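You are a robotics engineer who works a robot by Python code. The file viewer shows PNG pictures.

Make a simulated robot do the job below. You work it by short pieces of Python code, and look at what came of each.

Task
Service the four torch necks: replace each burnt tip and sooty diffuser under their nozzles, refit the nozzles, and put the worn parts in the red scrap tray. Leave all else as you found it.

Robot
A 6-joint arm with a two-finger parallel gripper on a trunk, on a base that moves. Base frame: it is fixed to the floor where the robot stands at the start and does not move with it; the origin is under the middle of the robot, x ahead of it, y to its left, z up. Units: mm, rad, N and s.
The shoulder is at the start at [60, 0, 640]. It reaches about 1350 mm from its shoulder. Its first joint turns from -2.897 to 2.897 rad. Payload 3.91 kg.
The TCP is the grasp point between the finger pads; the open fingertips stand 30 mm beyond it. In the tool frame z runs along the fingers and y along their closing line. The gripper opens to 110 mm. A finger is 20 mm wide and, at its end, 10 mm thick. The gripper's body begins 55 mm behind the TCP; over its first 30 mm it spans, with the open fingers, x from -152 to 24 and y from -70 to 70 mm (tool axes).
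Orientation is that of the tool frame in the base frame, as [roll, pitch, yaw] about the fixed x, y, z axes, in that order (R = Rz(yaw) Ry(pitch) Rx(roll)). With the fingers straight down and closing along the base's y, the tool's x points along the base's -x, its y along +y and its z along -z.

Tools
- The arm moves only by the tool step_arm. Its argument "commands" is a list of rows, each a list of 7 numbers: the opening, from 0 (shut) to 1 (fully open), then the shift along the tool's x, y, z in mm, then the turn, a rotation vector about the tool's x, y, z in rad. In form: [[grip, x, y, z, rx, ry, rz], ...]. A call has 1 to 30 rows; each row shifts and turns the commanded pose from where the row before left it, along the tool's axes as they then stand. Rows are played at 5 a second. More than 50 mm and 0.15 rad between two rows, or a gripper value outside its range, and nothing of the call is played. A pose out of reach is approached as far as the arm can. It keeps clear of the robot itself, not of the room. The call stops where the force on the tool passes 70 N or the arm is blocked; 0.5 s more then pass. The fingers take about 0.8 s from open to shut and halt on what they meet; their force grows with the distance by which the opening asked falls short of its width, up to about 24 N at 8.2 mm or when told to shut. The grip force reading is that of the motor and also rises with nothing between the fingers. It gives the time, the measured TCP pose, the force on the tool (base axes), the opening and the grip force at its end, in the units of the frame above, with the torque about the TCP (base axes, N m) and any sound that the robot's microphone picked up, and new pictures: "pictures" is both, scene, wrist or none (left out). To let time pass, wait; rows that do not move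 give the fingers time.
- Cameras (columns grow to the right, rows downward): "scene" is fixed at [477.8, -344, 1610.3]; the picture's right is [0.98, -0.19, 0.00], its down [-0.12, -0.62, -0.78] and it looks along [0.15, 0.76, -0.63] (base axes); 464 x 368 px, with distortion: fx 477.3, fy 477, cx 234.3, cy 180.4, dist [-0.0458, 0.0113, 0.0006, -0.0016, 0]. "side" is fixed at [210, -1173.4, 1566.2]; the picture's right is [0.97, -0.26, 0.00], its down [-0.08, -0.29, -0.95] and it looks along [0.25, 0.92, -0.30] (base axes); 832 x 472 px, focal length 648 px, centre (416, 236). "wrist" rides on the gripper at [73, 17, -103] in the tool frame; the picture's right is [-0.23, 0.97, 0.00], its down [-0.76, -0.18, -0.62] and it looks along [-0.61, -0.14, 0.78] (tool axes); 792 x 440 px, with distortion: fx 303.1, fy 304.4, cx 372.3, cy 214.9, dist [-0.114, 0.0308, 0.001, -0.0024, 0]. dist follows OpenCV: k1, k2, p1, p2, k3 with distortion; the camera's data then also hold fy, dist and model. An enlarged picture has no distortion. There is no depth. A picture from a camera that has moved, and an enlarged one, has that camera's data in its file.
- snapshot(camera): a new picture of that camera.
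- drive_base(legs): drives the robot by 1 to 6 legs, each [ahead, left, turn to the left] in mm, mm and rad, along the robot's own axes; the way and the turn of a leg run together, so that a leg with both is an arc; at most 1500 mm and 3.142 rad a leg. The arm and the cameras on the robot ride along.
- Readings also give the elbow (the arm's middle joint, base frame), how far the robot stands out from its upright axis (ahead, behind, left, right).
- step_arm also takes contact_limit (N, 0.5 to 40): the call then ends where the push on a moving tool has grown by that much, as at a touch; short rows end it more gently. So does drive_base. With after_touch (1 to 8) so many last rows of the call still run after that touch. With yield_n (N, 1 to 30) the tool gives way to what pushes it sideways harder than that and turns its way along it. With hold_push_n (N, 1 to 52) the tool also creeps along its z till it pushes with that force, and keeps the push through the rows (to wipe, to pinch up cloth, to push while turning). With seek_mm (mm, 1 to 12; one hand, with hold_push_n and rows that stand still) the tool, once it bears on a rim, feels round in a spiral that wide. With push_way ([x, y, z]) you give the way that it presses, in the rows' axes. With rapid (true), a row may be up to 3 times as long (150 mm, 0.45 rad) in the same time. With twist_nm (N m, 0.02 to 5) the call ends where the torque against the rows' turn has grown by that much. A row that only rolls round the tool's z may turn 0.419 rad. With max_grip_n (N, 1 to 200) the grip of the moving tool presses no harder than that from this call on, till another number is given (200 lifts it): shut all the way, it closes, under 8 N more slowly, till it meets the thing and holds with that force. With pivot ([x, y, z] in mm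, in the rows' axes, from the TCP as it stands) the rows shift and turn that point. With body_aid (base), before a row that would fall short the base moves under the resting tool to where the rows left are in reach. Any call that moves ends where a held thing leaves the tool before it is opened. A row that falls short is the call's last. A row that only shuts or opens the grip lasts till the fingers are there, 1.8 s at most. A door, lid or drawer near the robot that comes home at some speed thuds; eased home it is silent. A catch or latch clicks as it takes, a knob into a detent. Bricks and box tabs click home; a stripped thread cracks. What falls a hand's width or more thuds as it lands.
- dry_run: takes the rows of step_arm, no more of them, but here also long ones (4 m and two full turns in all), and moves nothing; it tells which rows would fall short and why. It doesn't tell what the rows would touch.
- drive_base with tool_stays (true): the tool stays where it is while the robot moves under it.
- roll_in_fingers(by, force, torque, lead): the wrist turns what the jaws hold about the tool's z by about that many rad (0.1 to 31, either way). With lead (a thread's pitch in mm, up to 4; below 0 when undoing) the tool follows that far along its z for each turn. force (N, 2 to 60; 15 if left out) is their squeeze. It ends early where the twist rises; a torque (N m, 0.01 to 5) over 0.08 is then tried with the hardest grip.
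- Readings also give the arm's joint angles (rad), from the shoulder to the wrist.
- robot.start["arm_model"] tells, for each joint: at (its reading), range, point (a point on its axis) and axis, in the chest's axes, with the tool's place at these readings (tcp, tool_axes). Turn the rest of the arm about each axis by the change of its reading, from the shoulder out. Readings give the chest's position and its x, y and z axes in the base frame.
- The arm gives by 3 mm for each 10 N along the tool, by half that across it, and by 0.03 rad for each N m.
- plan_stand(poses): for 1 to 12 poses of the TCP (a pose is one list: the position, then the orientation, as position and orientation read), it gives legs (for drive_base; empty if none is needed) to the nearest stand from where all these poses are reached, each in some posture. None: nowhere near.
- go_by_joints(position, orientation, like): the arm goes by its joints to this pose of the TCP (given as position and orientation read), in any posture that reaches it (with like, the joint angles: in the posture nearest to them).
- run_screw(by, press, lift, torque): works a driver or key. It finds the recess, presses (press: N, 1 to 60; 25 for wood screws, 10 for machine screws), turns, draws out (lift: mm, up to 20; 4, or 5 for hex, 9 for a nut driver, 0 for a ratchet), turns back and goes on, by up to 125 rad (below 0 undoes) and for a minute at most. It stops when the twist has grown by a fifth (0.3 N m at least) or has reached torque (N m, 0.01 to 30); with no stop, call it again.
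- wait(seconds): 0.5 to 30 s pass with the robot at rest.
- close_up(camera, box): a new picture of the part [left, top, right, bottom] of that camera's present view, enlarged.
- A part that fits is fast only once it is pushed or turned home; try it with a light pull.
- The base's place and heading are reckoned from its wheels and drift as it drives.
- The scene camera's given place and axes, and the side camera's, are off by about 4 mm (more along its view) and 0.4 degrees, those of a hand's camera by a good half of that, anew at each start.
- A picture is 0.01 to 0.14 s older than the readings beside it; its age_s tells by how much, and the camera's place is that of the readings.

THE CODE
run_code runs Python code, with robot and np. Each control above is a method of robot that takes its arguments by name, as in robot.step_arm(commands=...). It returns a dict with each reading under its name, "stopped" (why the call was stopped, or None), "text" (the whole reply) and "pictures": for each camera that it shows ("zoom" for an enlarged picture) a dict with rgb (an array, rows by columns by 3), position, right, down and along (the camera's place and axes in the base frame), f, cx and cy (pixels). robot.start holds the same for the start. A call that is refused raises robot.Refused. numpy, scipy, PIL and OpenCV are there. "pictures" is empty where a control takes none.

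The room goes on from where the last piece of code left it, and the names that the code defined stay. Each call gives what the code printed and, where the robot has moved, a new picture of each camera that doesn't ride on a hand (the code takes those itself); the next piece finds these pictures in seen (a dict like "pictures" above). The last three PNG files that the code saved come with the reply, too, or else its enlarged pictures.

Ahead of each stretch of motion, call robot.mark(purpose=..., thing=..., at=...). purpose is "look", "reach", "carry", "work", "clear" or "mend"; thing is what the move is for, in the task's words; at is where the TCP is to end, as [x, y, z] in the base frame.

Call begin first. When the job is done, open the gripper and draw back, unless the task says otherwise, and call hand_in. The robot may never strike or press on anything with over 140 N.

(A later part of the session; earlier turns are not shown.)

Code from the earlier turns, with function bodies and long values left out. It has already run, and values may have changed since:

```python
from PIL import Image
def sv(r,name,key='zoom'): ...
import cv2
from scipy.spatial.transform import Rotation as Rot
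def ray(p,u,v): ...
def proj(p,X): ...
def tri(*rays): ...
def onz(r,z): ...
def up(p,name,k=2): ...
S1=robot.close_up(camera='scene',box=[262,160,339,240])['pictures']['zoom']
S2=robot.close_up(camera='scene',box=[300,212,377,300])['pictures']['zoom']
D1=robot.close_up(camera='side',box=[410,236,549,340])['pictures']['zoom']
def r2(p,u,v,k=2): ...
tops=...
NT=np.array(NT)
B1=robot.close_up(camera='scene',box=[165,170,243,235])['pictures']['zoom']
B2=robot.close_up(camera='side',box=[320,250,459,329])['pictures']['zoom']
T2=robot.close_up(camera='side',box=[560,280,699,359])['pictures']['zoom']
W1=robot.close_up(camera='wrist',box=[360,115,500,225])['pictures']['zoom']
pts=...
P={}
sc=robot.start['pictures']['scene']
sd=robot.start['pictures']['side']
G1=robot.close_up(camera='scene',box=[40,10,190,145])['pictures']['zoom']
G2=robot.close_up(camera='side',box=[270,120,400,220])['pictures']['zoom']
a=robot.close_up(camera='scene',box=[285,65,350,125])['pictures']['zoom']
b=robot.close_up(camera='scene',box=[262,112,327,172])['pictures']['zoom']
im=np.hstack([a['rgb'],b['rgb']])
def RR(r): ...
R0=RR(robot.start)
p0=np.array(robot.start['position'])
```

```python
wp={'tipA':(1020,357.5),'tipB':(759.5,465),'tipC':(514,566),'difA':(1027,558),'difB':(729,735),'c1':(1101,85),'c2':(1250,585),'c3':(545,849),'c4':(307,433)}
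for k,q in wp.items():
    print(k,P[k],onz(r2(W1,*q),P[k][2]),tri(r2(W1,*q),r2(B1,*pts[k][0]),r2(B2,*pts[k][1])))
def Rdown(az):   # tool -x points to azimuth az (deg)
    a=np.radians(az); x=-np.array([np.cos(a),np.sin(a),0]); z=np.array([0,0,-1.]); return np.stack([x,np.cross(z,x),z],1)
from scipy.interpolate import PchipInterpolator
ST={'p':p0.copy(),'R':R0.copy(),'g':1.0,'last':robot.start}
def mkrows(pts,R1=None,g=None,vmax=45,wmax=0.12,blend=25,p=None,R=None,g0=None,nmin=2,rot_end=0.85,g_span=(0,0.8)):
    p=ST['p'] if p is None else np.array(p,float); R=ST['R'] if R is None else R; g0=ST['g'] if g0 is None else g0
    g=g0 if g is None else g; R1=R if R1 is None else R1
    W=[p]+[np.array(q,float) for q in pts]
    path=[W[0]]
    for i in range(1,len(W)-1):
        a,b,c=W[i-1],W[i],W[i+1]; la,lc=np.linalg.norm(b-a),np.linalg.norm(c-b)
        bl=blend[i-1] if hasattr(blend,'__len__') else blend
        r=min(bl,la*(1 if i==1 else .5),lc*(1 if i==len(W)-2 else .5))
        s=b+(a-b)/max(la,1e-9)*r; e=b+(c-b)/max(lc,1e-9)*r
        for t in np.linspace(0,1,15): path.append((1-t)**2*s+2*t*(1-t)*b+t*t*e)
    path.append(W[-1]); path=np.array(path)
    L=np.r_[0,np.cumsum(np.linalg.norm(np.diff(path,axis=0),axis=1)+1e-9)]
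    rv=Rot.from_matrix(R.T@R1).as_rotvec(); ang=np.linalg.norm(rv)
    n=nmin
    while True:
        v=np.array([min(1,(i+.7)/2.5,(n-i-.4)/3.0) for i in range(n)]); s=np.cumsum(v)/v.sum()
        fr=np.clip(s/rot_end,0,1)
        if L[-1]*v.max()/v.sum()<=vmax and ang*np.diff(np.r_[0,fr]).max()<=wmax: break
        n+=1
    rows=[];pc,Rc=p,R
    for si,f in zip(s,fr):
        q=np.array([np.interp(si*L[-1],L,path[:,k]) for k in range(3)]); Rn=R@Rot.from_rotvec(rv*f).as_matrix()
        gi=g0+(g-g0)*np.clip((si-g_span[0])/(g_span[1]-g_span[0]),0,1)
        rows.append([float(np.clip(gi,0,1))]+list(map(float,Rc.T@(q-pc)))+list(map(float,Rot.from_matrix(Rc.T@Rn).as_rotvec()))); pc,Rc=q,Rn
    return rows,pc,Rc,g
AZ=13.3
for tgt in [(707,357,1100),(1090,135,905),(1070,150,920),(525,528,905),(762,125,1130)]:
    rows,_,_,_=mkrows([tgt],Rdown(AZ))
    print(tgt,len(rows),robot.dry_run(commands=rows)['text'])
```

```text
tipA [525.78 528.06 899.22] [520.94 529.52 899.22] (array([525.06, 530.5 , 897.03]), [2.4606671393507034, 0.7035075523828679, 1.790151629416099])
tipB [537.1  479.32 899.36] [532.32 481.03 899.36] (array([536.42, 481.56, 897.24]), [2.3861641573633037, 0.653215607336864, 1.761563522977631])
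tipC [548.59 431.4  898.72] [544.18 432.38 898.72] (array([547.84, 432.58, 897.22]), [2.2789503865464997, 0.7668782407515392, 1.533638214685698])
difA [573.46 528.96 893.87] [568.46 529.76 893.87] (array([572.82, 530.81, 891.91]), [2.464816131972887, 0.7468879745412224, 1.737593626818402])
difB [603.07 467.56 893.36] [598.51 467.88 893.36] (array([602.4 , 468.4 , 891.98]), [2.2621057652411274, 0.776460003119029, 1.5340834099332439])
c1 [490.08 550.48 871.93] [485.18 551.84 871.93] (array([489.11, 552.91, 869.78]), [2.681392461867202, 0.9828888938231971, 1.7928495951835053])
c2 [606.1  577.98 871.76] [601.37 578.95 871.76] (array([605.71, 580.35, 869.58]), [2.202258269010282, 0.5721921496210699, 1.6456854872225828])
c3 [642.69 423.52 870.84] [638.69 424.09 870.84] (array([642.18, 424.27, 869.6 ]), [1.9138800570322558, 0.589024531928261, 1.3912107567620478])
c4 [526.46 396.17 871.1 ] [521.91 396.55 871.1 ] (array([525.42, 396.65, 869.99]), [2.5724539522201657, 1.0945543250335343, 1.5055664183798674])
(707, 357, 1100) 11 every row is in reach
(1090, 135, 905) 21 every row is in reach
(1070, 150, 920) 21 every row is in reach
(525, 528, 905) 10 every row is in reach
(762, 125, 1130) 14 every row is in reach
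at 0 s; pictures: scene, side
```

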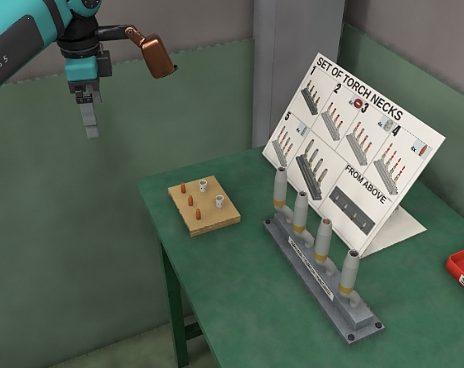

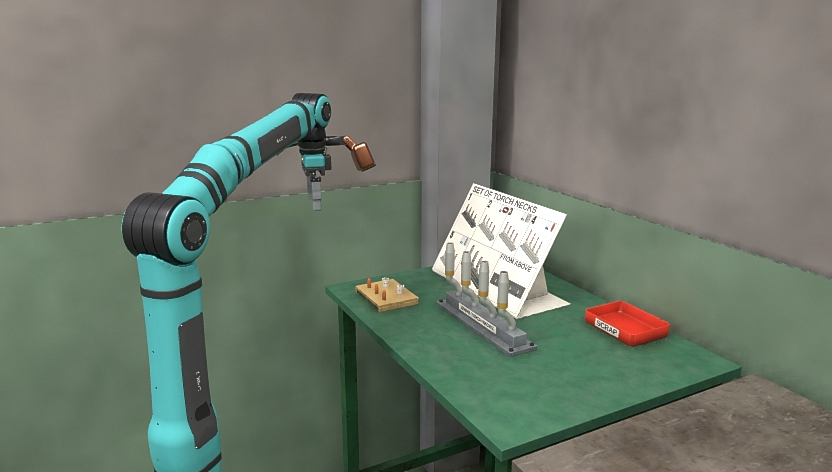

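```python
nb=np.array([np.cos(np.radians(13.3)),np.sin(np.radians(13.3)),0]); tb=np.array([-nb[1],nb[0],0])
for q in [(50,2),(600,272),(1320,622),(1660,788)]:
    X=onz(r2(T2,*q),850); print('wall',X,X@nb)
def azof(R): return np.degrees(np.arctan2(-R[1,0],-R[0,0]))
def show(r,tag=''):
    R=RR(r); p=np.array(r['position'])
    print(tag,'t',r['t'],'pos',p,'az %.2f'%azof(R),'tilt(mrad)',R[:2,2]*1000,'err',p-ST['p'],'F',r['ft_force'],'T',r['wrist_torque'],'w',r['gripper_width'],'gf',r['grip_force'],'stop',r['stopped'])
    ex=[l for l in r['text'].split('\n') if not l.startswith(('t:','position','orientation','ft_force','wrist_torque','gripper_width','grip_force','joint angles','elbow','robot x','stands out','chest'))]
    if ex: print('   ',ex)
def sync(r):
    ST['p']=np.array(r['position'],float); ST['R']=RR(r); ST['last']=r
def mv(pts,az=None,g=None,extra=(),kw={},**k):
    rows,p,R,g=mkrows(pts,None if az is None else Rdown(az),g,**k)
    rows=rows+[list(e) for e in extra]
    r=robot.step_arm(commands=rows,**kw)
    ST['p'],ST['R'],ST['g'],ST['last']=p,R,rows[-1][0],r
    show(r,'[%d]'%len(rows)); return r
robot.mark(purpose='reach',thing='nozzle of torch neck 1',at=[707,357,1095])
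r=mv([(660,368,1140),(707,357,1095)],AZ,g=50/110,blend=60,kw=dict(pictures='wrist'))
print(r['text'])
w=r['pictures']['wrist']; up(w,'a.png',1)
```

```text
wall [1119.    488.48  850.  ] 1201.3642690299803
wall [1161.76  298.    850.  ] 1199.1584433297223
wall [1209.     93.57  850.  ] 1198.0980349707131
wall [1228.02   10.07  850.  ] 1197.4017364157187
[11] t 3.4 pos [ 704.7  357.  1098.6] az 13.15 tilt(mrad) [ 1.56 -2.3 ] err [-2.3  0.   3.6] F [-0.3, -0.1, 0.5] T [-0.01, 0.02, -0.03] w 50.3 gf 0.0 stop None
    ["joints allow a turn about the tool's z of: [2.618, -3.142]"]
t: 3.4
position: [704.7, 357.0, 1098.6]
orientation: [-3.139, 0.001, -2.912]
ft_force: [-0.3, -0.1, 0.5]
wrist_torque: [-0.01, 0.02, -0.03]
gripper_width: 50.3
grip_force: 0.0
joint angles: [-0.508, 0.253, 0.0, 1.211, -0.005, 1.672, 0.276]
elbow: [229.1, 94.4, 1203.1]
joints allow a turn about the tool's z of: [2.618, -3.142]
robot x, y, heading: [1.6, -2.5, -0.006]
stands out: [867.0, 305.0, 418.0, 305.0]
chest position: [61.5, 2.7, 638.2]
chest axes: [[1.0, 0.0, -0.0037], [0.0, 1.0, -0.0016], [0.0037, 0.0016, 1.0]]
at 3 s; pictures: scene, side, a.png
```

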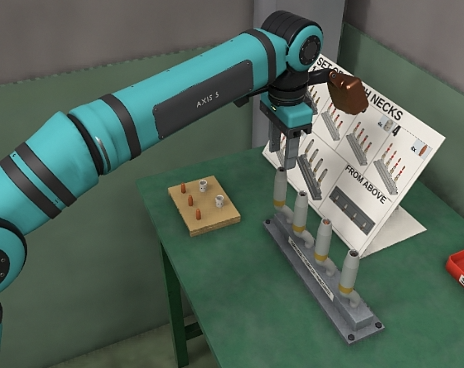

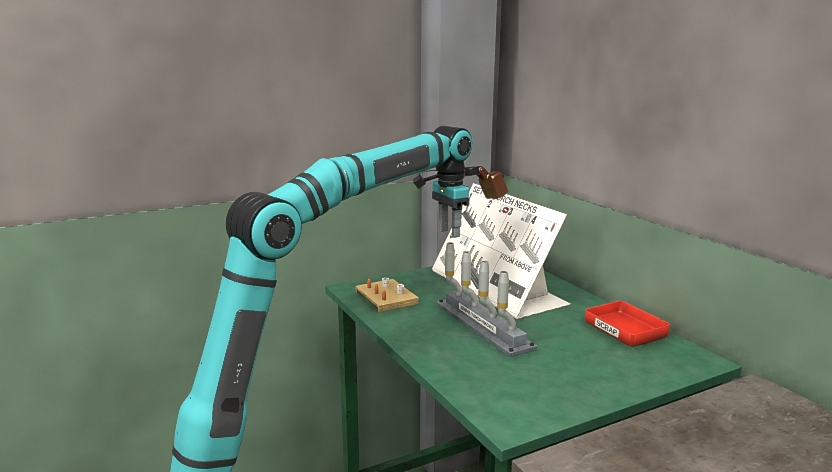

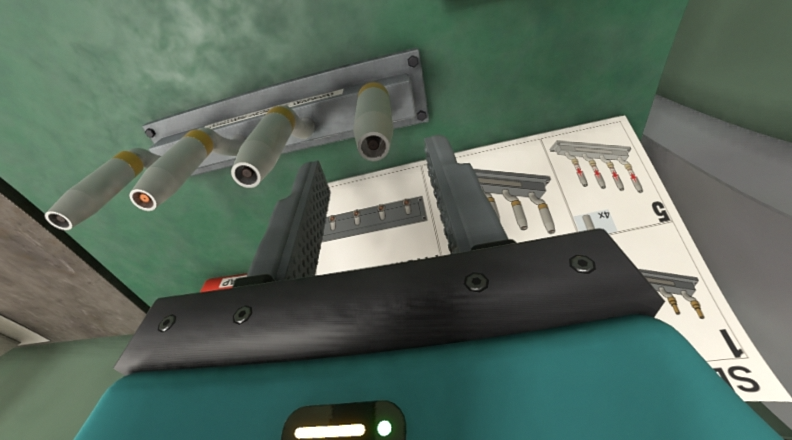

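```python
def cu(cam,X,half=None,zoom=6):
    base={'scene':sc,'side':sd}.get(cam)
    if cam=='wrist': base=robot.snapshot(camera='wrist')['pictures']['wrist']
    H,Wd=base['rgb'].shape[:2]
    u,v=proj(base,X)[0]; hw,hh=Wd/zoom/2,H/zoom/2
    u=np.clip(u,hw,Wd-hw-1);v=np.clip(v,hh,H-hh-1)
    return robot.close_up(camera=cam,box=[int(round(u-hw)),int(round(v-hh)),int(round(u+hw)),int(round(v+hh))])['pictures']['zoom']
print(robot.snapshot(camera='wrist')['text'])
Wa=cu('wrist',(707,357,1048),zoom=4.5); up(Wa,'a.png')
Sa=cu('scene',(707,357,1060)); up(Sa,'b.png')
Da=cu('side',(707,357,1060)); up(Da,'c.png')
np.set_printoptions(precision=4); print({k:v for k,v in Wa.items() if k!='rgb'}); np.set_printoptions(precision=2)
R=RR(r);p=np.array(r['position'])
print(R.T@(Wa['position']-p),R.T@Wa['along'])
for q in [(10,25.15,30),(-10,25.15,30),(10,-25.15,30),(-10,-25.15,30),(10,-35.15,30),(-10,-35.15,30)]:
    print(q,[proj(c,p+R@q)[0]*2+.5 for c in (Wa,Sa,Da)])
```

```text
taken
{'position': array([ 630.8,  358. , 1200.3]), 'right': array([-0.001 ,  1.    , -0.0037]), 'down': array([0.781 , 0.003 , 0.6245]), 'along': array([ 0.6245, -0.0022, -0.781 ]), 'f': 1325.0, 'cx': 400.3, 'cy': 510.0, 'age_s': 0.048}
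[  71.63   17.53 -101.82] [-0.61 -0.14  0.78]
(10, 25.15, 30) [array([1211.25,  325.6 ]), array([320.15, 263.72]), array([724.1 , 409.64])]
(-10, 25.15, 30) [array([1257.65,  647.71]), array([429.69, 233.92]), array([802.67, 397.02])]
(10, -25.15, 30) [array([305.32, 520.01]), array([470.61, 436.7 ]), array([842.29, 469.9 ])]
(-10, -25.15, 30) [array([418.92, 812.73]), array([583.44, 404.48]), array([922.22, 456.64])]
(10, -35.15, 30) [array([135.65, 556.42]), array([501.97, 472.76]), array([866.51, 482.25])]
(-10, -35.15, 30) [array([261.11, 843.77]), array([615.48, 440.03]), array([946.72, 468.86])]
at 3 s; pictures: a.png, b.png, c.png
```

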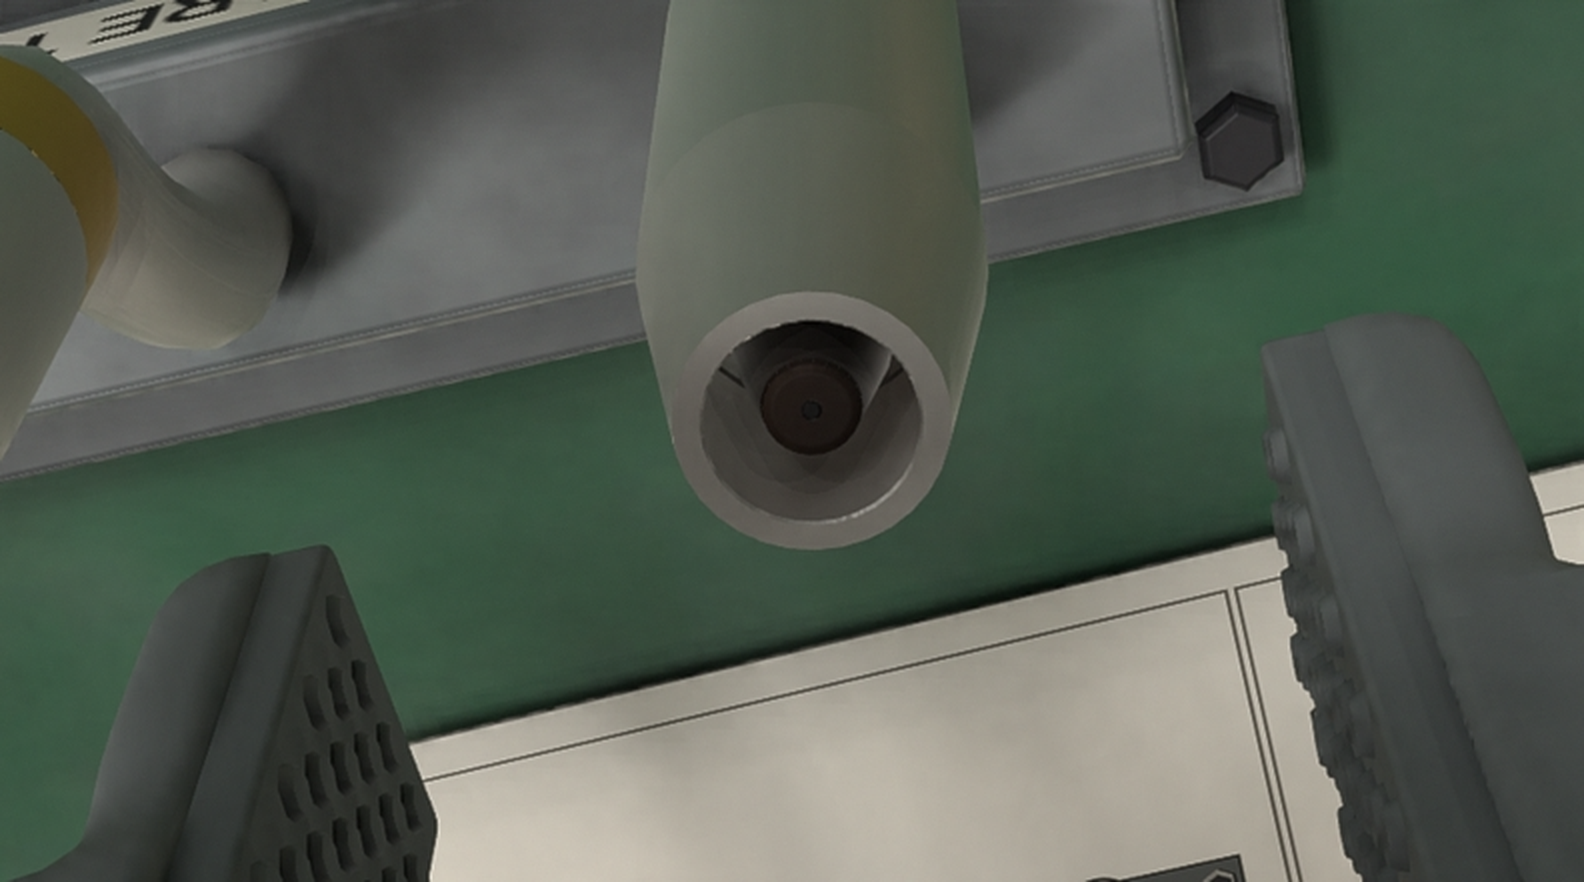

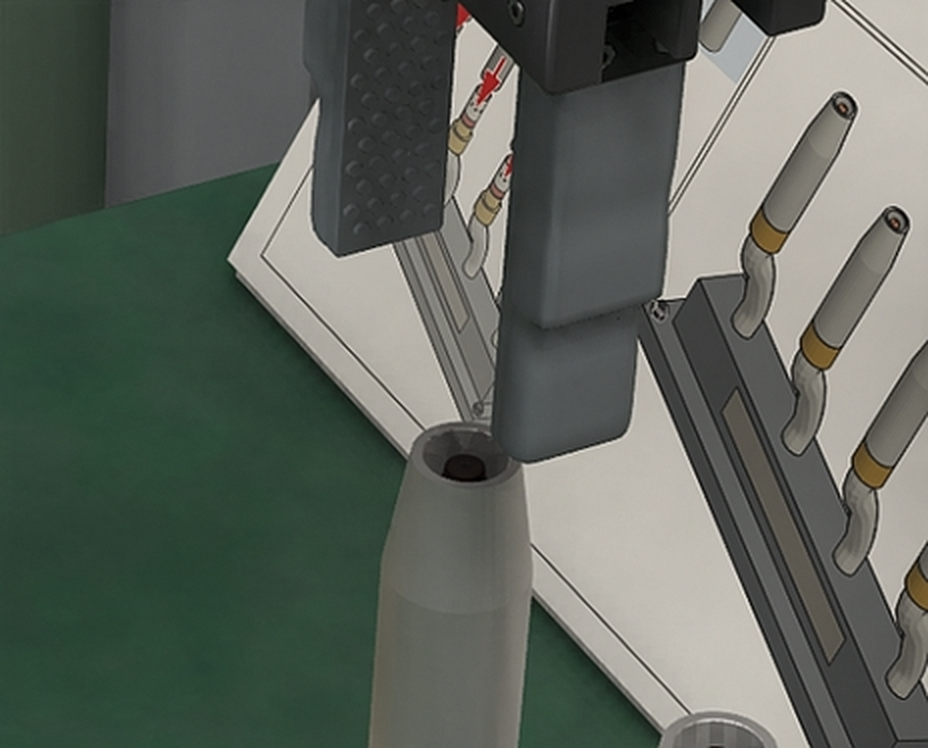

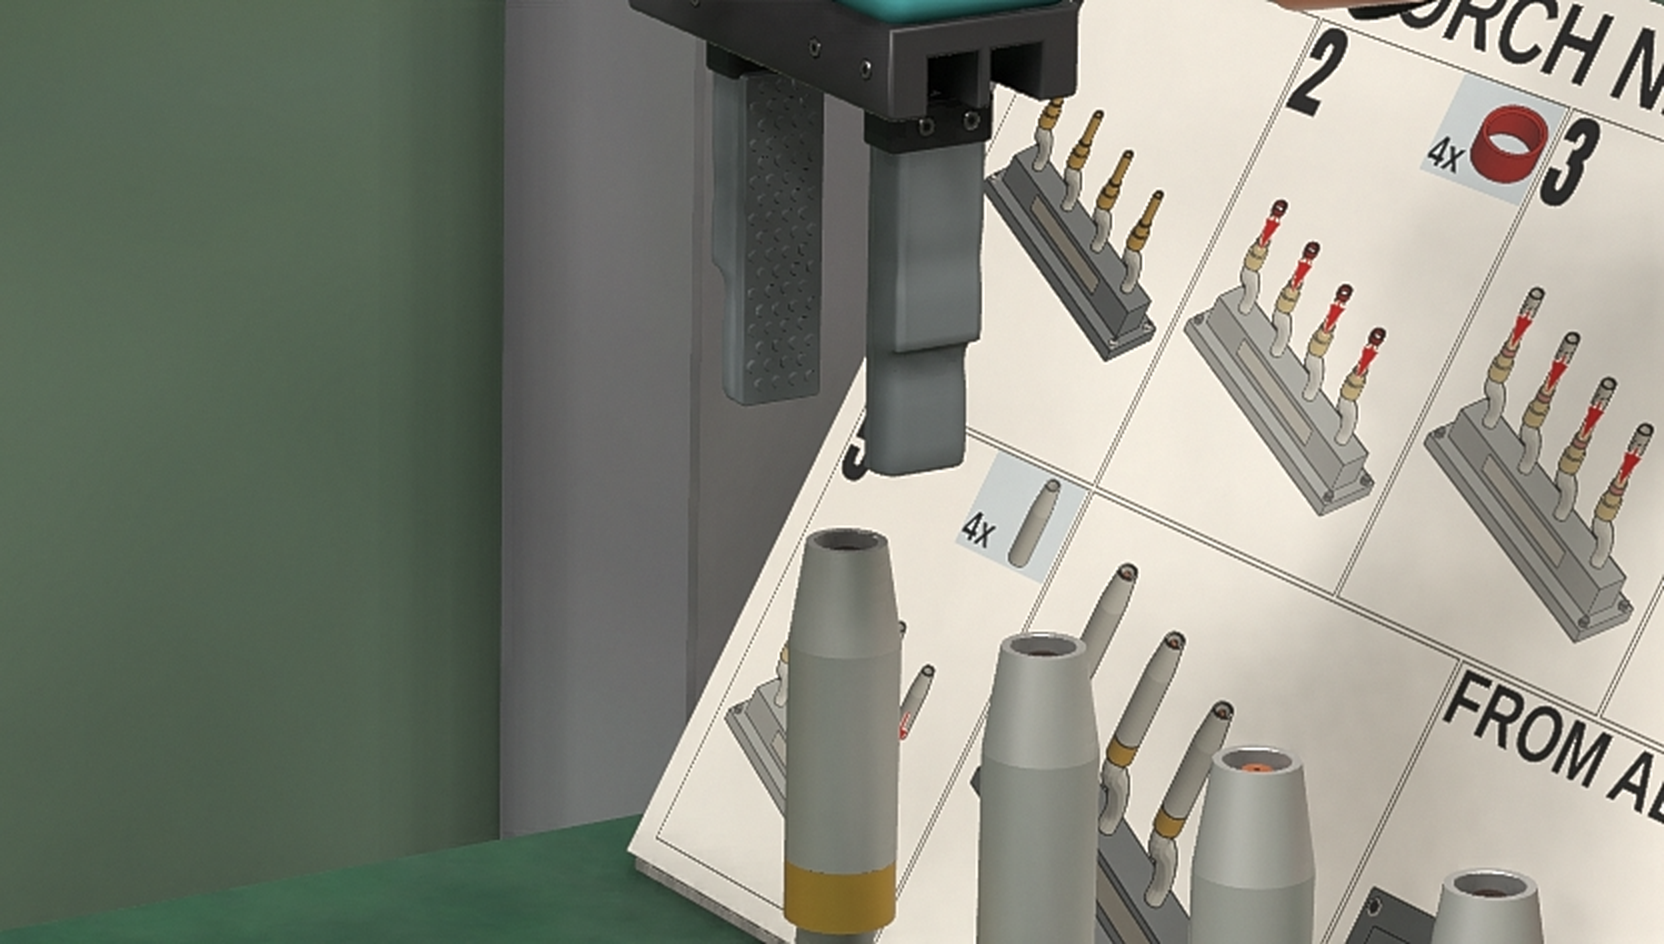

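```python
from scipy.ndimage import map_coordinates, gaussian_filter, gaussian_filter1d
from scipy.optimize import least_squares
np.set_printoptions(precision=4)
print(r['pictures']['wrist']['position'],r['pictures']['wrist']['along'],r['pictures']['wrist']['right'])
w0=robot.start['pictures']['wrist']; print(R0.T@(w0['position']-p0),R0.T@w0['along'],R0.T@w0['right']); print(R.T@Wa['along'],R.T@Wa['right'])
np.set_printoptions(precision=2)
def samp(pic,X):
    uv=proj(pic,X.reshape(-1,3)); im=pic['rgb'].astype(float)
    return np.stack([map_coordinates(im[...,c],[uv[:,1],uv[:,0]],order=1,mode='nearest') for c in range(3)],-1).reshape(X.shape[:-1]+(3,))
def rect(pic,c,half,res):
    g=np.arange(-half,half+1e-6,res); X=np.zeros((len(g),len(g),3)); X[...,0]=c[0]+g[None,:]; X[...,1]=c[1]-g[:,None]; X[...,2]=c[2]
    return samp(pic,X)
def fitcirc(pic,c,rad,search=1.0,sign=0,angs=None,it=3,fixr=False,vis=None):
    c=np.array(c,float); A=np.radians(np.arange(0,360,4) if angs is None else angs)
    for i in range(it):
        s=search/(1+i*0.7); rr=np.linspace(rad-s,rad+s,61)
        X=np.zeros((len(A),len(rr),3)); X[...,0]=c[0]+np.cos(A)[:,None]*rr; X[...,1]=c[1]+np.sin(A)[:,None]*rr; X[...,2]=c[2]
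        I=samp(pic,X); G=gaussian_filter1d(I,2.5,axis=1,order=1,mode='nearest')
        M=np.linalg.norm(G,axis=2) if sign==0 else sign*G.sum(2)
        j=M.argmax(1); pts_=X[np.arange(len(A)),j,:2]; wt=np.sqrt(np.clip(M.max(1)/np.median(M.max(1)),0.05,1))
        f=lambda x: wt*(np.linalg.norm(pts_-x[:2],axis=1)-(rad if fixr else x[2]))
        o=least_squares(f,[c[0],c[1],rad],loss='cauchy',f_scale=search/12); c[:2]=o.x[:2]; rad=rad if fixr else o.x[2]
    res=np.median(np.abs(f(o.x)))
    if vis is not None:
        half=rad*1.7; k=150/half; im=rect(pic,c,half,1/k); im=np.ascontiguousarray(np.clip(im*1.3,0,255).astype(np.uint8))
        for a in np.radians(np.arange(0,360,10)): cv2.circle(im,(int(round(150+rad*k*np.cos(a))),int(round(150+rad*k*np.sin(a)))),1,(255,0,255),-1)
        cv2.circle(im,(150,150),2,(0,255,255),-1); vis.append(im[:300,:300])
    return c,rad,res
def sheet(v,name,n=5):
    v=list(v)
    while len(v)%n and len(v)>n: v.append(np.zeros_like(v[0]))
    Image.fromarray(np.vstack([np.hstack(v[i:i+n]) for i in range(0,len(v),n)])).save(name)
OBS=[]  # (name, cam, pic, uv)
vis=[]
Wn=[Wa]+[cu('wrist',NT[i]-[3,0,0],zoom=4.5) for i in (1,2,3)]
Sn=[cu('scene',NT[i]) for i in range(4)]; Dn=[cu('side',NT[i]) for i in range(4)]
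sheet([x['rgb'] for x in Wn],'b.png',2)
for i in range(4):
    c,rad,res=fitcirc(Sn[i],NT[i],7,search=1.0,vis=vis); print('scene',i,c,rad,res)
c,rad,res=fitcirc(Wa,onz(r2(Wa,810,420),1043),9,search=.8,vis=vis); print('wrist',c,rad,res)
sheet(vis,'a.png')
```

```text
[ 630.8  358.  1200.3] [ 0.6245 -0.0022 -0.781 ] [-0.001   1.     -0.0037]
[  73.1971   17.5152 -103.4916] [-0.6075 -0.1438  0.7813] [-0.229   0.9735  0.0011]
[-0.6068 -0.1422  0.782 ] [-0.2266  0.974   0.0014]
scene 0 [ 708.9   357.   1043.44] 6.949108344279071 0.09181505084962555
scene 1 [ 727.07  279.13 1043.31] 6.942203769178014 0.07082655562041082
scene 2 [ 745.65  202.46 1042.4 ] 6.961470372977031 0.04647329754937406
scene 3 [ 766.1   125.26 1042.17] 6.896597306949261 0.17233485569320672
wrist [ 707.42  358.14 1043.  ] 9.017444247179977 0.017516736176568123
at 3 s; pictures: b.png, a.png
```

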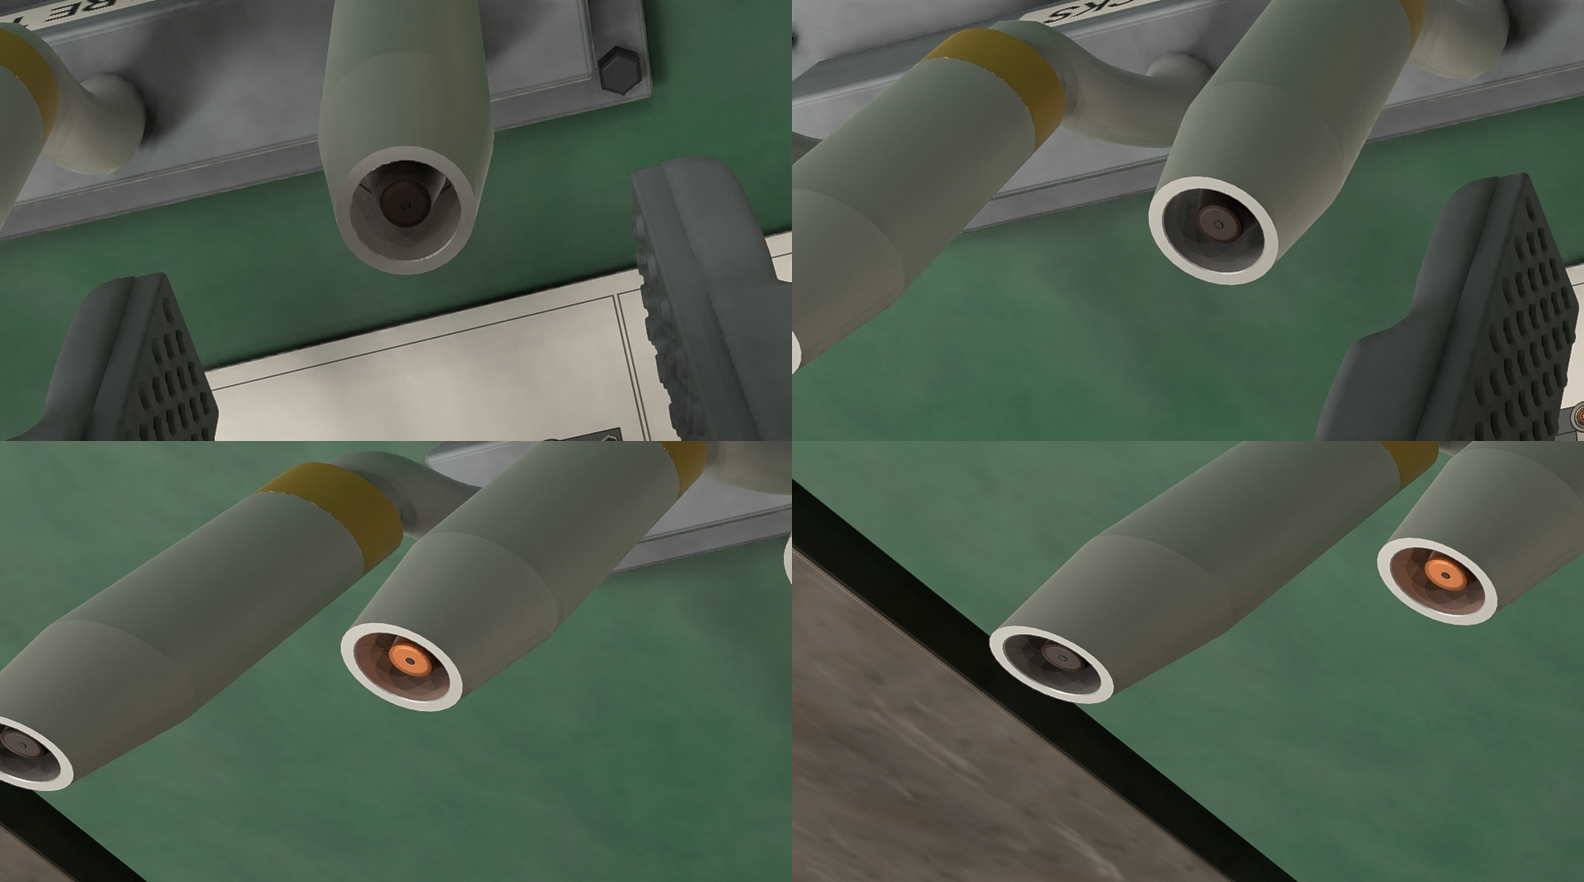

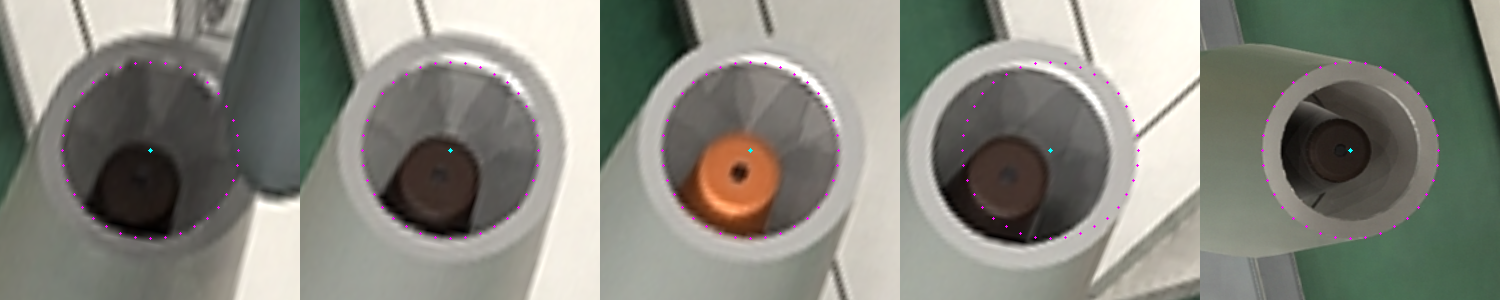

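```python
Fa=cu('wrist',p+R@[0,-25,30]); Fb=cu('wrist',p+R@[0,25,30])
for x,n in((Fa,'a.png'),(Fb,'b.png')):
    im=np.clip(x['rgb']*1.6,0,255).astype(np.uint8); Image.fromarray(im).resize((1584,880),Image.LANCZOS).save(n)
vis=[];C={}
for i in range(4):
    c,rad,res=fitcirc(Sn[i],NT[i]-[1.2,.4,0],7,search=1.0,sign=1,vis=vis); C['S',i]=c; print('scene',i,c,rad,res)
for i,q in enumerate([(405,210),(421,230),(402,226),(259,223)]):
    c,rad,res=fitcirc(Wn[i],onz(ray(Wn[i],*q),1043),9,search=.8,vis=vis); C['W',i]=c; print('wrist',c,rad,res)
sheet(vis,'c.png',4)
```

```text
scene 0 [ 708.9   357.01 1043.44] 6.948323339462815 0.08666003492690225
scene 1 [ 727.07  279.13 1043.31] 6.944079360291229 0.07284764700958563
scene 2 [ 745.64  202.46 1042.4 ] 6.955383753582028 0.040719692488414956
scene 3 [ 763.79  124.8  1042.17] 6.950468869635465 0.039068748999828706
wrist [ 707.42  358.14 1043.  ] 9.016927682830381 0.018075344772282467
wrist [ 725.9  280.  1043. ] 9.008513363693522 0.022200615002711643
wrist [ 744.33  202.   1043.  ] 9.004377180024683 0.02633374829503321
wrist [ 762.73  124.16 1043.  ] 8.996201334186948 0.0386772389695374
at 3 s; pictures: a.png, b.png, c.png
```

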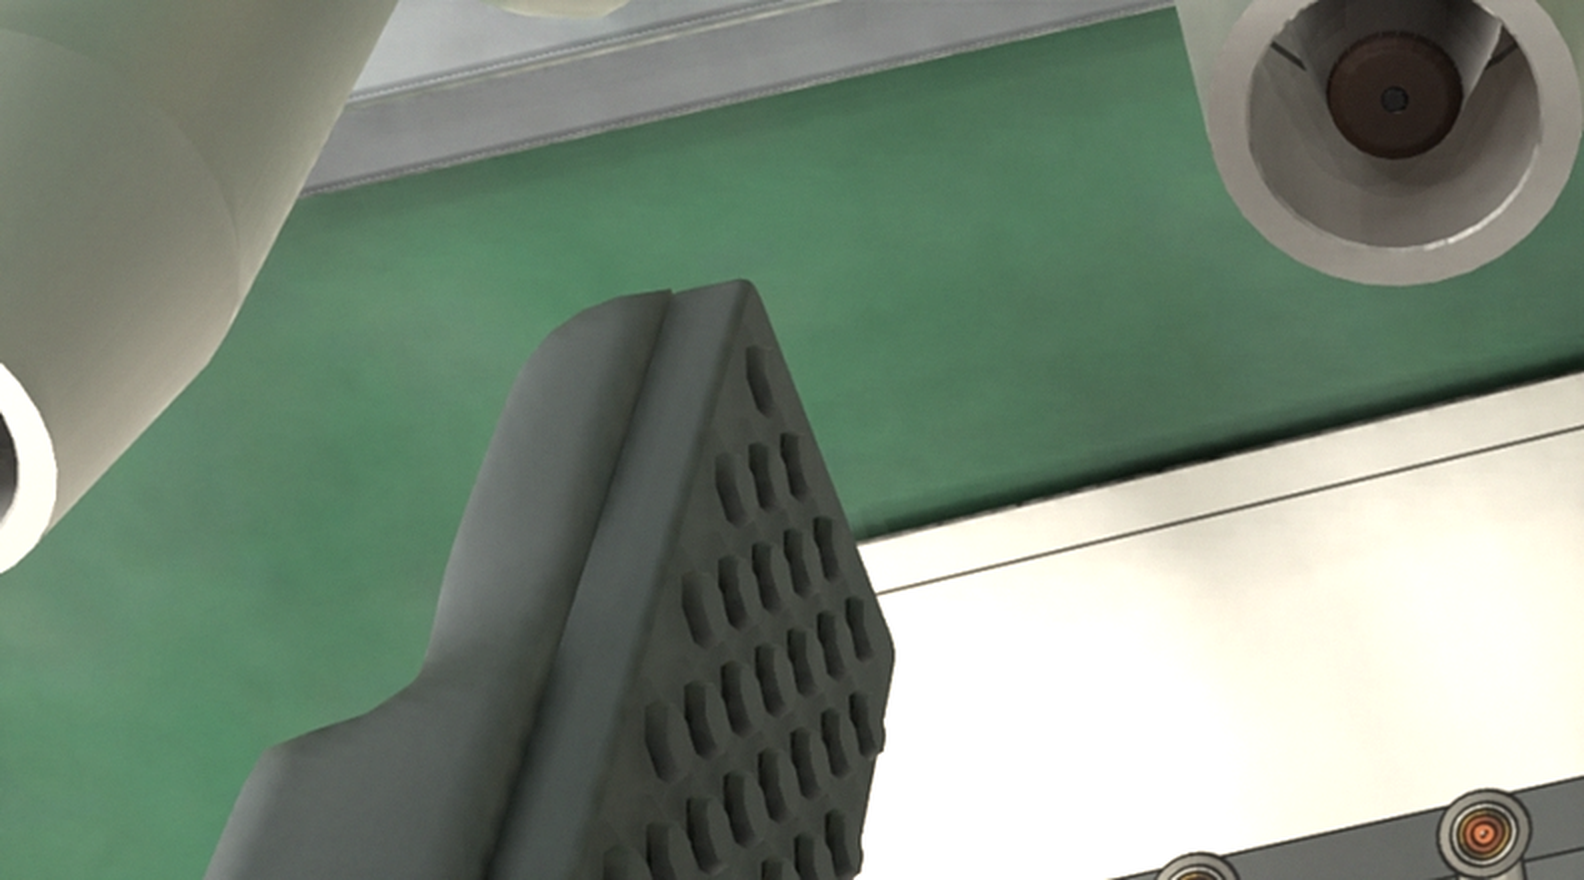

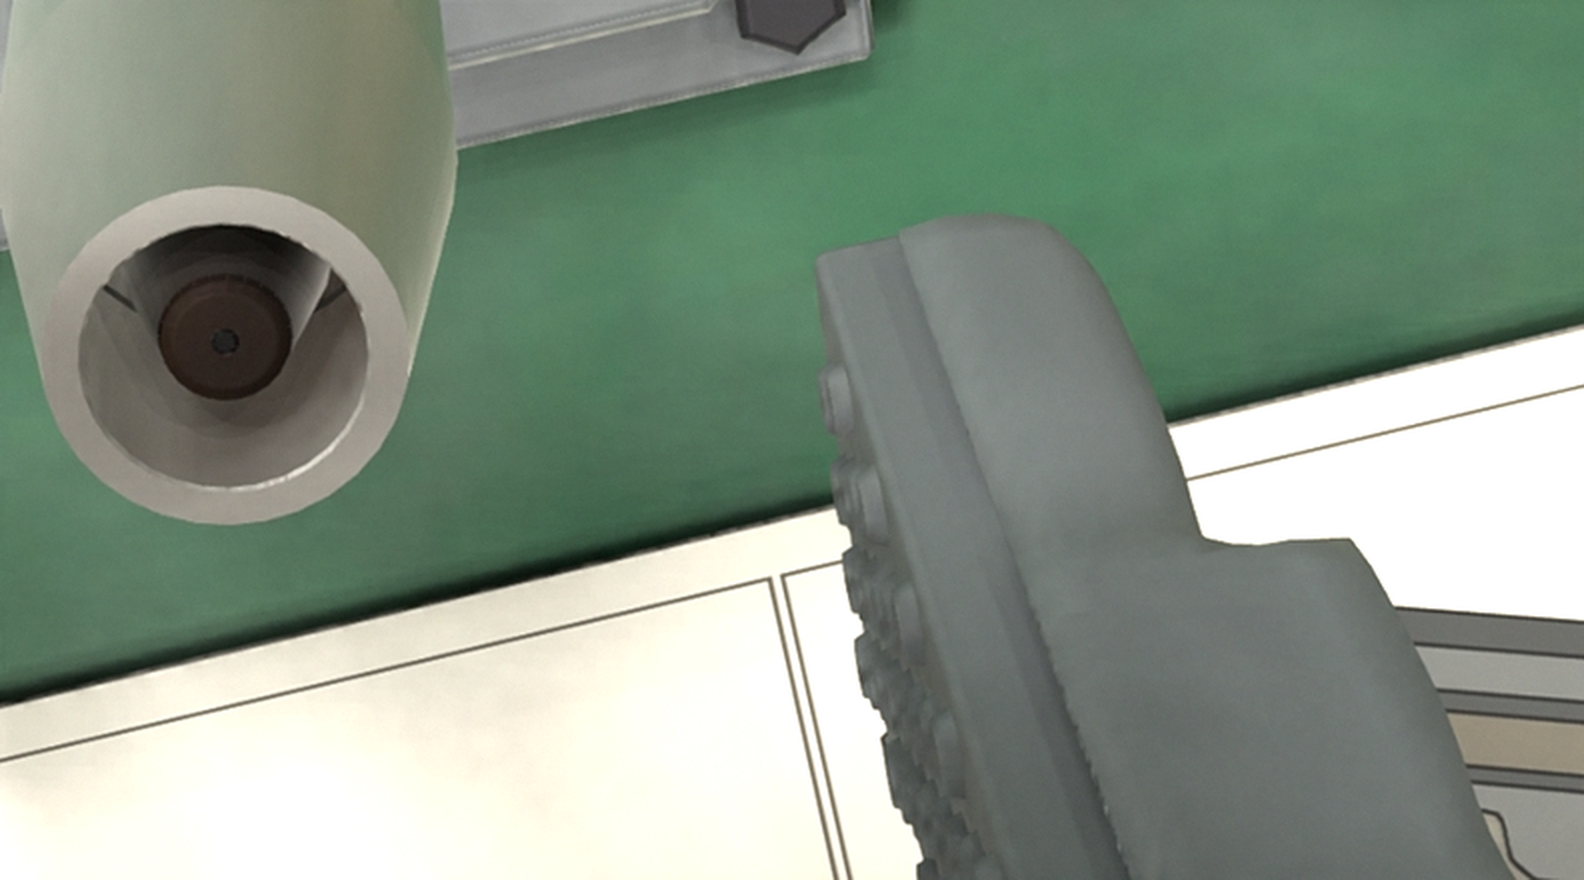

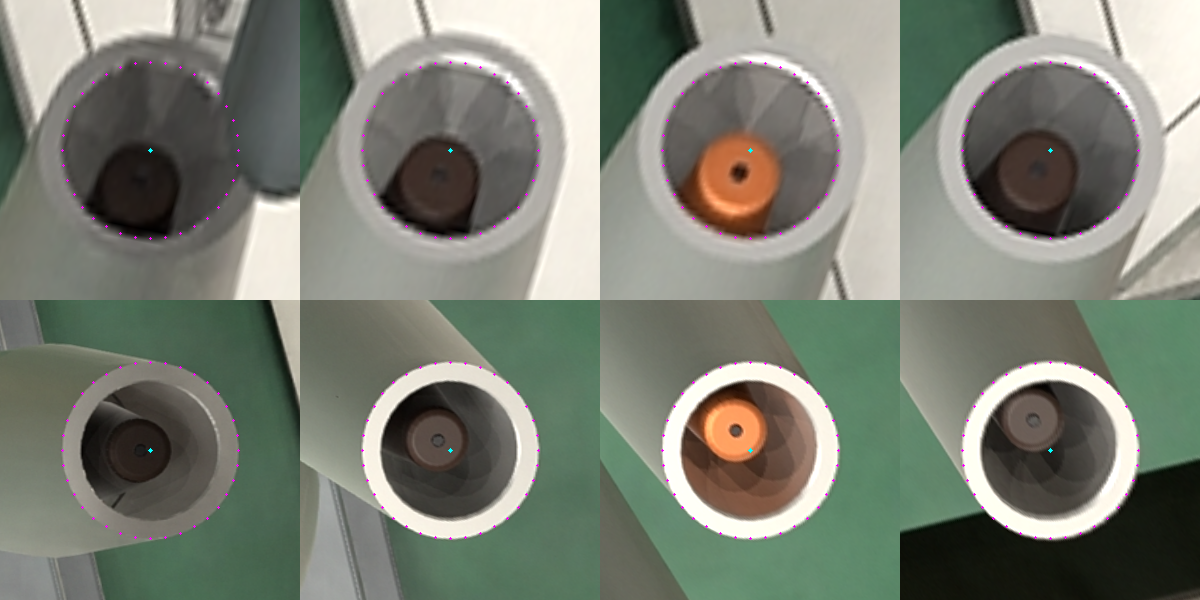

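```python
def camR(pic): 
    M=np.stack([pic['right'],pic['down'],pic['along']],1); U,_,Vt=np.linalg.svd(M); return U@Vt
MR=Rot.from_matrix([R0.T@camR(w0),R.T@camR(Wa)]).mean().as_matrix(); MP=np.array([73.,17,-103])
def toolpose(pic):
    Rt=camR(pic)@MR.T; return np.array(pic['position'])-Rt@MP,Rt
def corr(pic,d):
    q=dict(pic); M=camR(pic); M2=M@Rot.from_rotvec(np.array(d[3:6])/1000).as_matrix()
    q['position']=np.array(pic['position'])+M@d[:3]; q['right'],q['down'],q['along']=M2.T; return q
def h(u,v,k=2): return np.array([(u+.5)/k-.5,(v+.5)/k-.5])
OBS=[]
def ob(name,cam,pic,uv,s=0.5): OBS.append((name,cam,{k:v for k,v in pic.items() if k!='rgb'},np.array(uv,float),s))
for i in range(4):
    ob(('N',i),'S',Sn[i],proj(Sn[i],C['S',i])[0],.3); ob(('N',i),'W',Wn[i],proj(Wn[i],C['W',i])[0],.4)
for i,q in enumerate([(566,66),(715.5,145.5),(879,232),(1055,326)]): ob(('N',i),'D',D1,h(*q),.5)
for k in pts:
    if k=='c3b': continue
    ob(('P',k),'S',B1,h(*pts[k][0]),.6); ob(('P',k),'D',B2,h(*pts[k][1]),.6); ob(('P',k),'W',W1,h(*wp[k]),.6)
TP={0:toolpose(w0)+(110.,),1:toolpose(Wa)+(50.,)}
print(TP[0][0],TP[1][0])
ob(('F',1,1,-1),'W',Fa,h(748,277),2);ob(('F',1,-1,-1),'W',Fa,h(897,652),2);ob(('F',1,1,1),'W',Fb,h(815,256),2)
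ob(('F',0,1,1),'W',W1,h(1254,91),1.5);ob(('F',0,-1,1),'W',W1,h(1249,381),1.5)
ob(('F',1,1,1),'S',Sa,h(337,257),1);ob(('F',1,-1,1),'S',Sa,h(443,229),1)
ob(('F',1,1,1),'D',Da,h(744,406.5),.8);ob(('F',1,-1,1),'D',Da,h(820,394.5),.8)
ob(('F',0,-1,1),'S',G1,h(396,519),1);ob(('F',0,1,1),'D',G2,(289,374),1)
PN=['tipA','tipB','tipC','difA','difB','c1','c2','c3','c4']
def unpack(x):
    d={'S':x[0:6],'D':x[6:12],'W':x[12:18]}; n=x[18:22]; f=x[22:25]; zz=x[25:28]; pp=x[28:46].reshape(-1,2)
    def pt(nm):
        if nm[0]=='N': return np.array([n[0]+80*nm[1]*np.sin(n[3]),n[1]-80*nm[1]*np.cos(n[3]),n[2]])
        if nm[0]=='P':
            i=PN.index(nm[1]); return np.r_[pp[i],zz[0 if i<3 else 1 if i<5 else 2]]
        if nm[0]=='F':
            tp,tR,wd=TP[nm[1]]; return tp+tR@[nm[2]*f[0],nm[3]*(wd/2+f[1]),f[2]]
    return d,pt,f
def resid(x):
    d,pt,f=unpack(x); out=[]
    for nm,cam,pic,uv,s in OBS: out+=list((proj(corr(pic,d[cam]),pt(nm))[0]-uv)/s)
    out+=list(d['S']/[3,3,5,5,5,5])+list(d['D']/[3,3,5,5,5,5])+list(d['W']/[1.6,1.6,2.5,3,3,3])+list((f-[9.8,.3,30])/[.4,.5,.3])
    return np.array(out)
x0=np.r_[np.zeros(18),707,358,1043,.232,10,0,30,899,893,871,np.array([P[k][:2] for k in PN]).ravel()]
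o=least_squares(resid,x0,x_scale='jac'); CAL,pt,f=unpack(o.x); sig=np.sqrt(np.diag(np.linalg.inv(o.jac.T@o.jac)))
print('cost',o.cost*2,len(o.fun),CAL,f); print('N',o.x[18:22],sig[18:22],np.degrees(o.x[21]))
for i in range(4): print(pt(('N',i)))
for k in PN: print(k,pt(('P',k)))
for j,(nm,cam,*_) in enumerate(OBS):
    if np.abs(o.fun[2*j:2*j+2]).max()>1.2 or nm[0]=='F': print(nm,cam,o.fun[2*j:2*j+2])
```

```text
[ 368.25  435.92 1179.34] [ 705.85  357.9  1097.37]
cost 24.996598224429775 121 {'S': array([ 0.21, -2.67, -4.47, -3.95, -2.59, -1.26]), 'D': array([ 0.6 , -1.01, -1.57, -1.44, -2.41, -2.86]), 'W': array([-0.85, -1.08,  0.95, -2.94, -0.6 , -0.84])} [ 9.73  0.95 30.01]
N [ 707.26  357.15 1042.55    0.23] [0.15 0.1  0.38 0.  ] 13.370503165150534
[ 707.26  357.15 1042.55]
[ 725.76  279.32 1042.55]
[ 744.26  201.49 1042.55]
[ 762.76  123.66 1042.55]
tipA [522.23 528.38 897.09]
tipB [533.78 479.79 897.09]
tipC [545.35 431.   897.09]
difA [569.91 528.68 892.07]
difB [599.71 466.65 892.07]
c1 [486.35 550.66 869.71]
c2 [602.68 577.97 869.71]
c3 [639.65 422.63 869.71]
c4 [523.13 395.11 869.71]
('F', 1, 1, -1) W [0.57 0.17]
('F', 1, -1, -1) W [-0.35  0.39]
('F', 1, 1, 1) W [-0.08  0.04]
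('F', 0, 1, 1) W [-0.24 -0.08]
('F', 0, -1, 1) W [0.13 0.97]
('F', 1, 1, 1) S [-0.41  0.97]
('F', 1, -1, 1) S [-0.46  0.56]
('F', 1, 1, 1) D [-0.72  0.1 ]
('F', 1, -1, 1) D [-0.53  0.07]
('F', 0, -1, 1) S [-1.71  0.02]
('F', 0, 1, 1) D [ 0.85 -0.35]
at 3 s; pictures: none, as the robot has not moved
```

```python
NK=np.array([pt(('N',i)) for i in range(4)]); SP={k:pt(('P',k)) for k in PN}
LOG=[]
def cur(r=None,tag=''):
    w=(r['pictures'].get('wrist') if r is not None else None) or robot.snapshot(camera='wrist')['pictures']['wrist']
    tp,tR=toolpose(w)
    if r is not None and 'position' in r: LOG.append((np.array(r['position'])-tp,Rot.from_matrix(RR(r)@tR.T).as_rotvec()*1000))
    print('   cam-pose',tp,'az %.2f'%azof(tR),'tilt',tR[:2,2]*1000,'dev',tp-ST['p']); return tp,tR
def resync():
    ST['p'],ST['R']=cur()
resync()
robot.mark(purpose='reach',thing='nozzle of torch neck 1',at=[707.3,357.2,1015])
r=mv([(*NK[0,:2],1075),(*NK[0,:2],1015)],AZ,g=40/110,vmax=25,rot_end=.4); cur(r)
```

```text
cam-pose [ 705.85  357.9  1097.37] az 13.22 tilt [ 0.96 -2.41] dev [-1.15  0.9   2.37]
[6] t 5.0 pos [ 708.7  355.6 1014.7] az 13.27 tilt(mrad) [-0.14  0.58] err [ 1.44 -1.55 -0.3 ] F [-0.4, -0.4, -0.4] T [0.0, 0.0, 0.03] w 40.0 gf 0.0 stop None
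    ["joints allow a turn about the tool's z of: [2.618, -3.142]"]
   cam-pose [ 707.87  356.87 1015.44] az 13.34 tilt [-0.83  0.61] dev [ 0.61 -0.29  0.44]
at 5 s; pictures: scene, side
```

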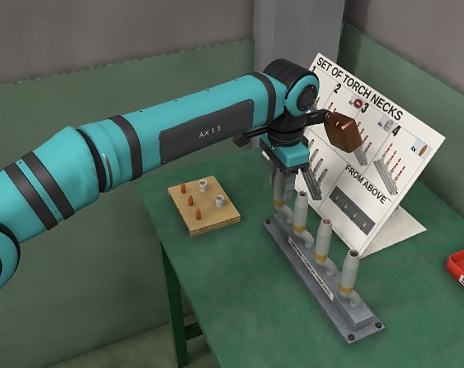

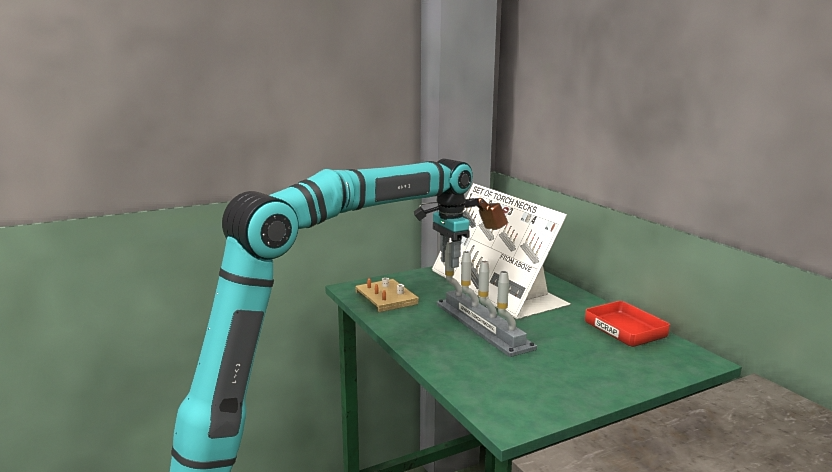

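```python
def cuc(cam,X,zoom=6):
    q=cu(cam,X,zoom=zoom); z=corr(q,CAL[{'wrist':'W','scene':'S','side':'D'}[cam]]); z['raw']={k:v for k,v in q.items() if k!='rgb'}; return z
Wb=cuc('wrist',NK[0]-[0,0,35],zoom=2); up(Wb,'a.png')
Wc=cuc('wrist',NK[0],zoom=3.5); vis=[]
print(fitcirc(Wc,NK[0],9,search=1,vis=vis,angs=np.arange(60,300,3)))
Wd=cuc('wrist',NK[1],zoom=3.5)
print(fitcirc(Wd,NK[1],9,search=1,vis=vis))
sheet(vis,'b.png')
```

```text
(array([ 708.61,  357.26, 1042.55]), np.float64(9.141406061703231), np.float64(0.033923990483318955))
(array([ 725.65,  279.38, 1042.55]), np.float64(9.03311212422058), np.float64(0.073345339150038))
at 5 s; pictures: a.png, b.png
```

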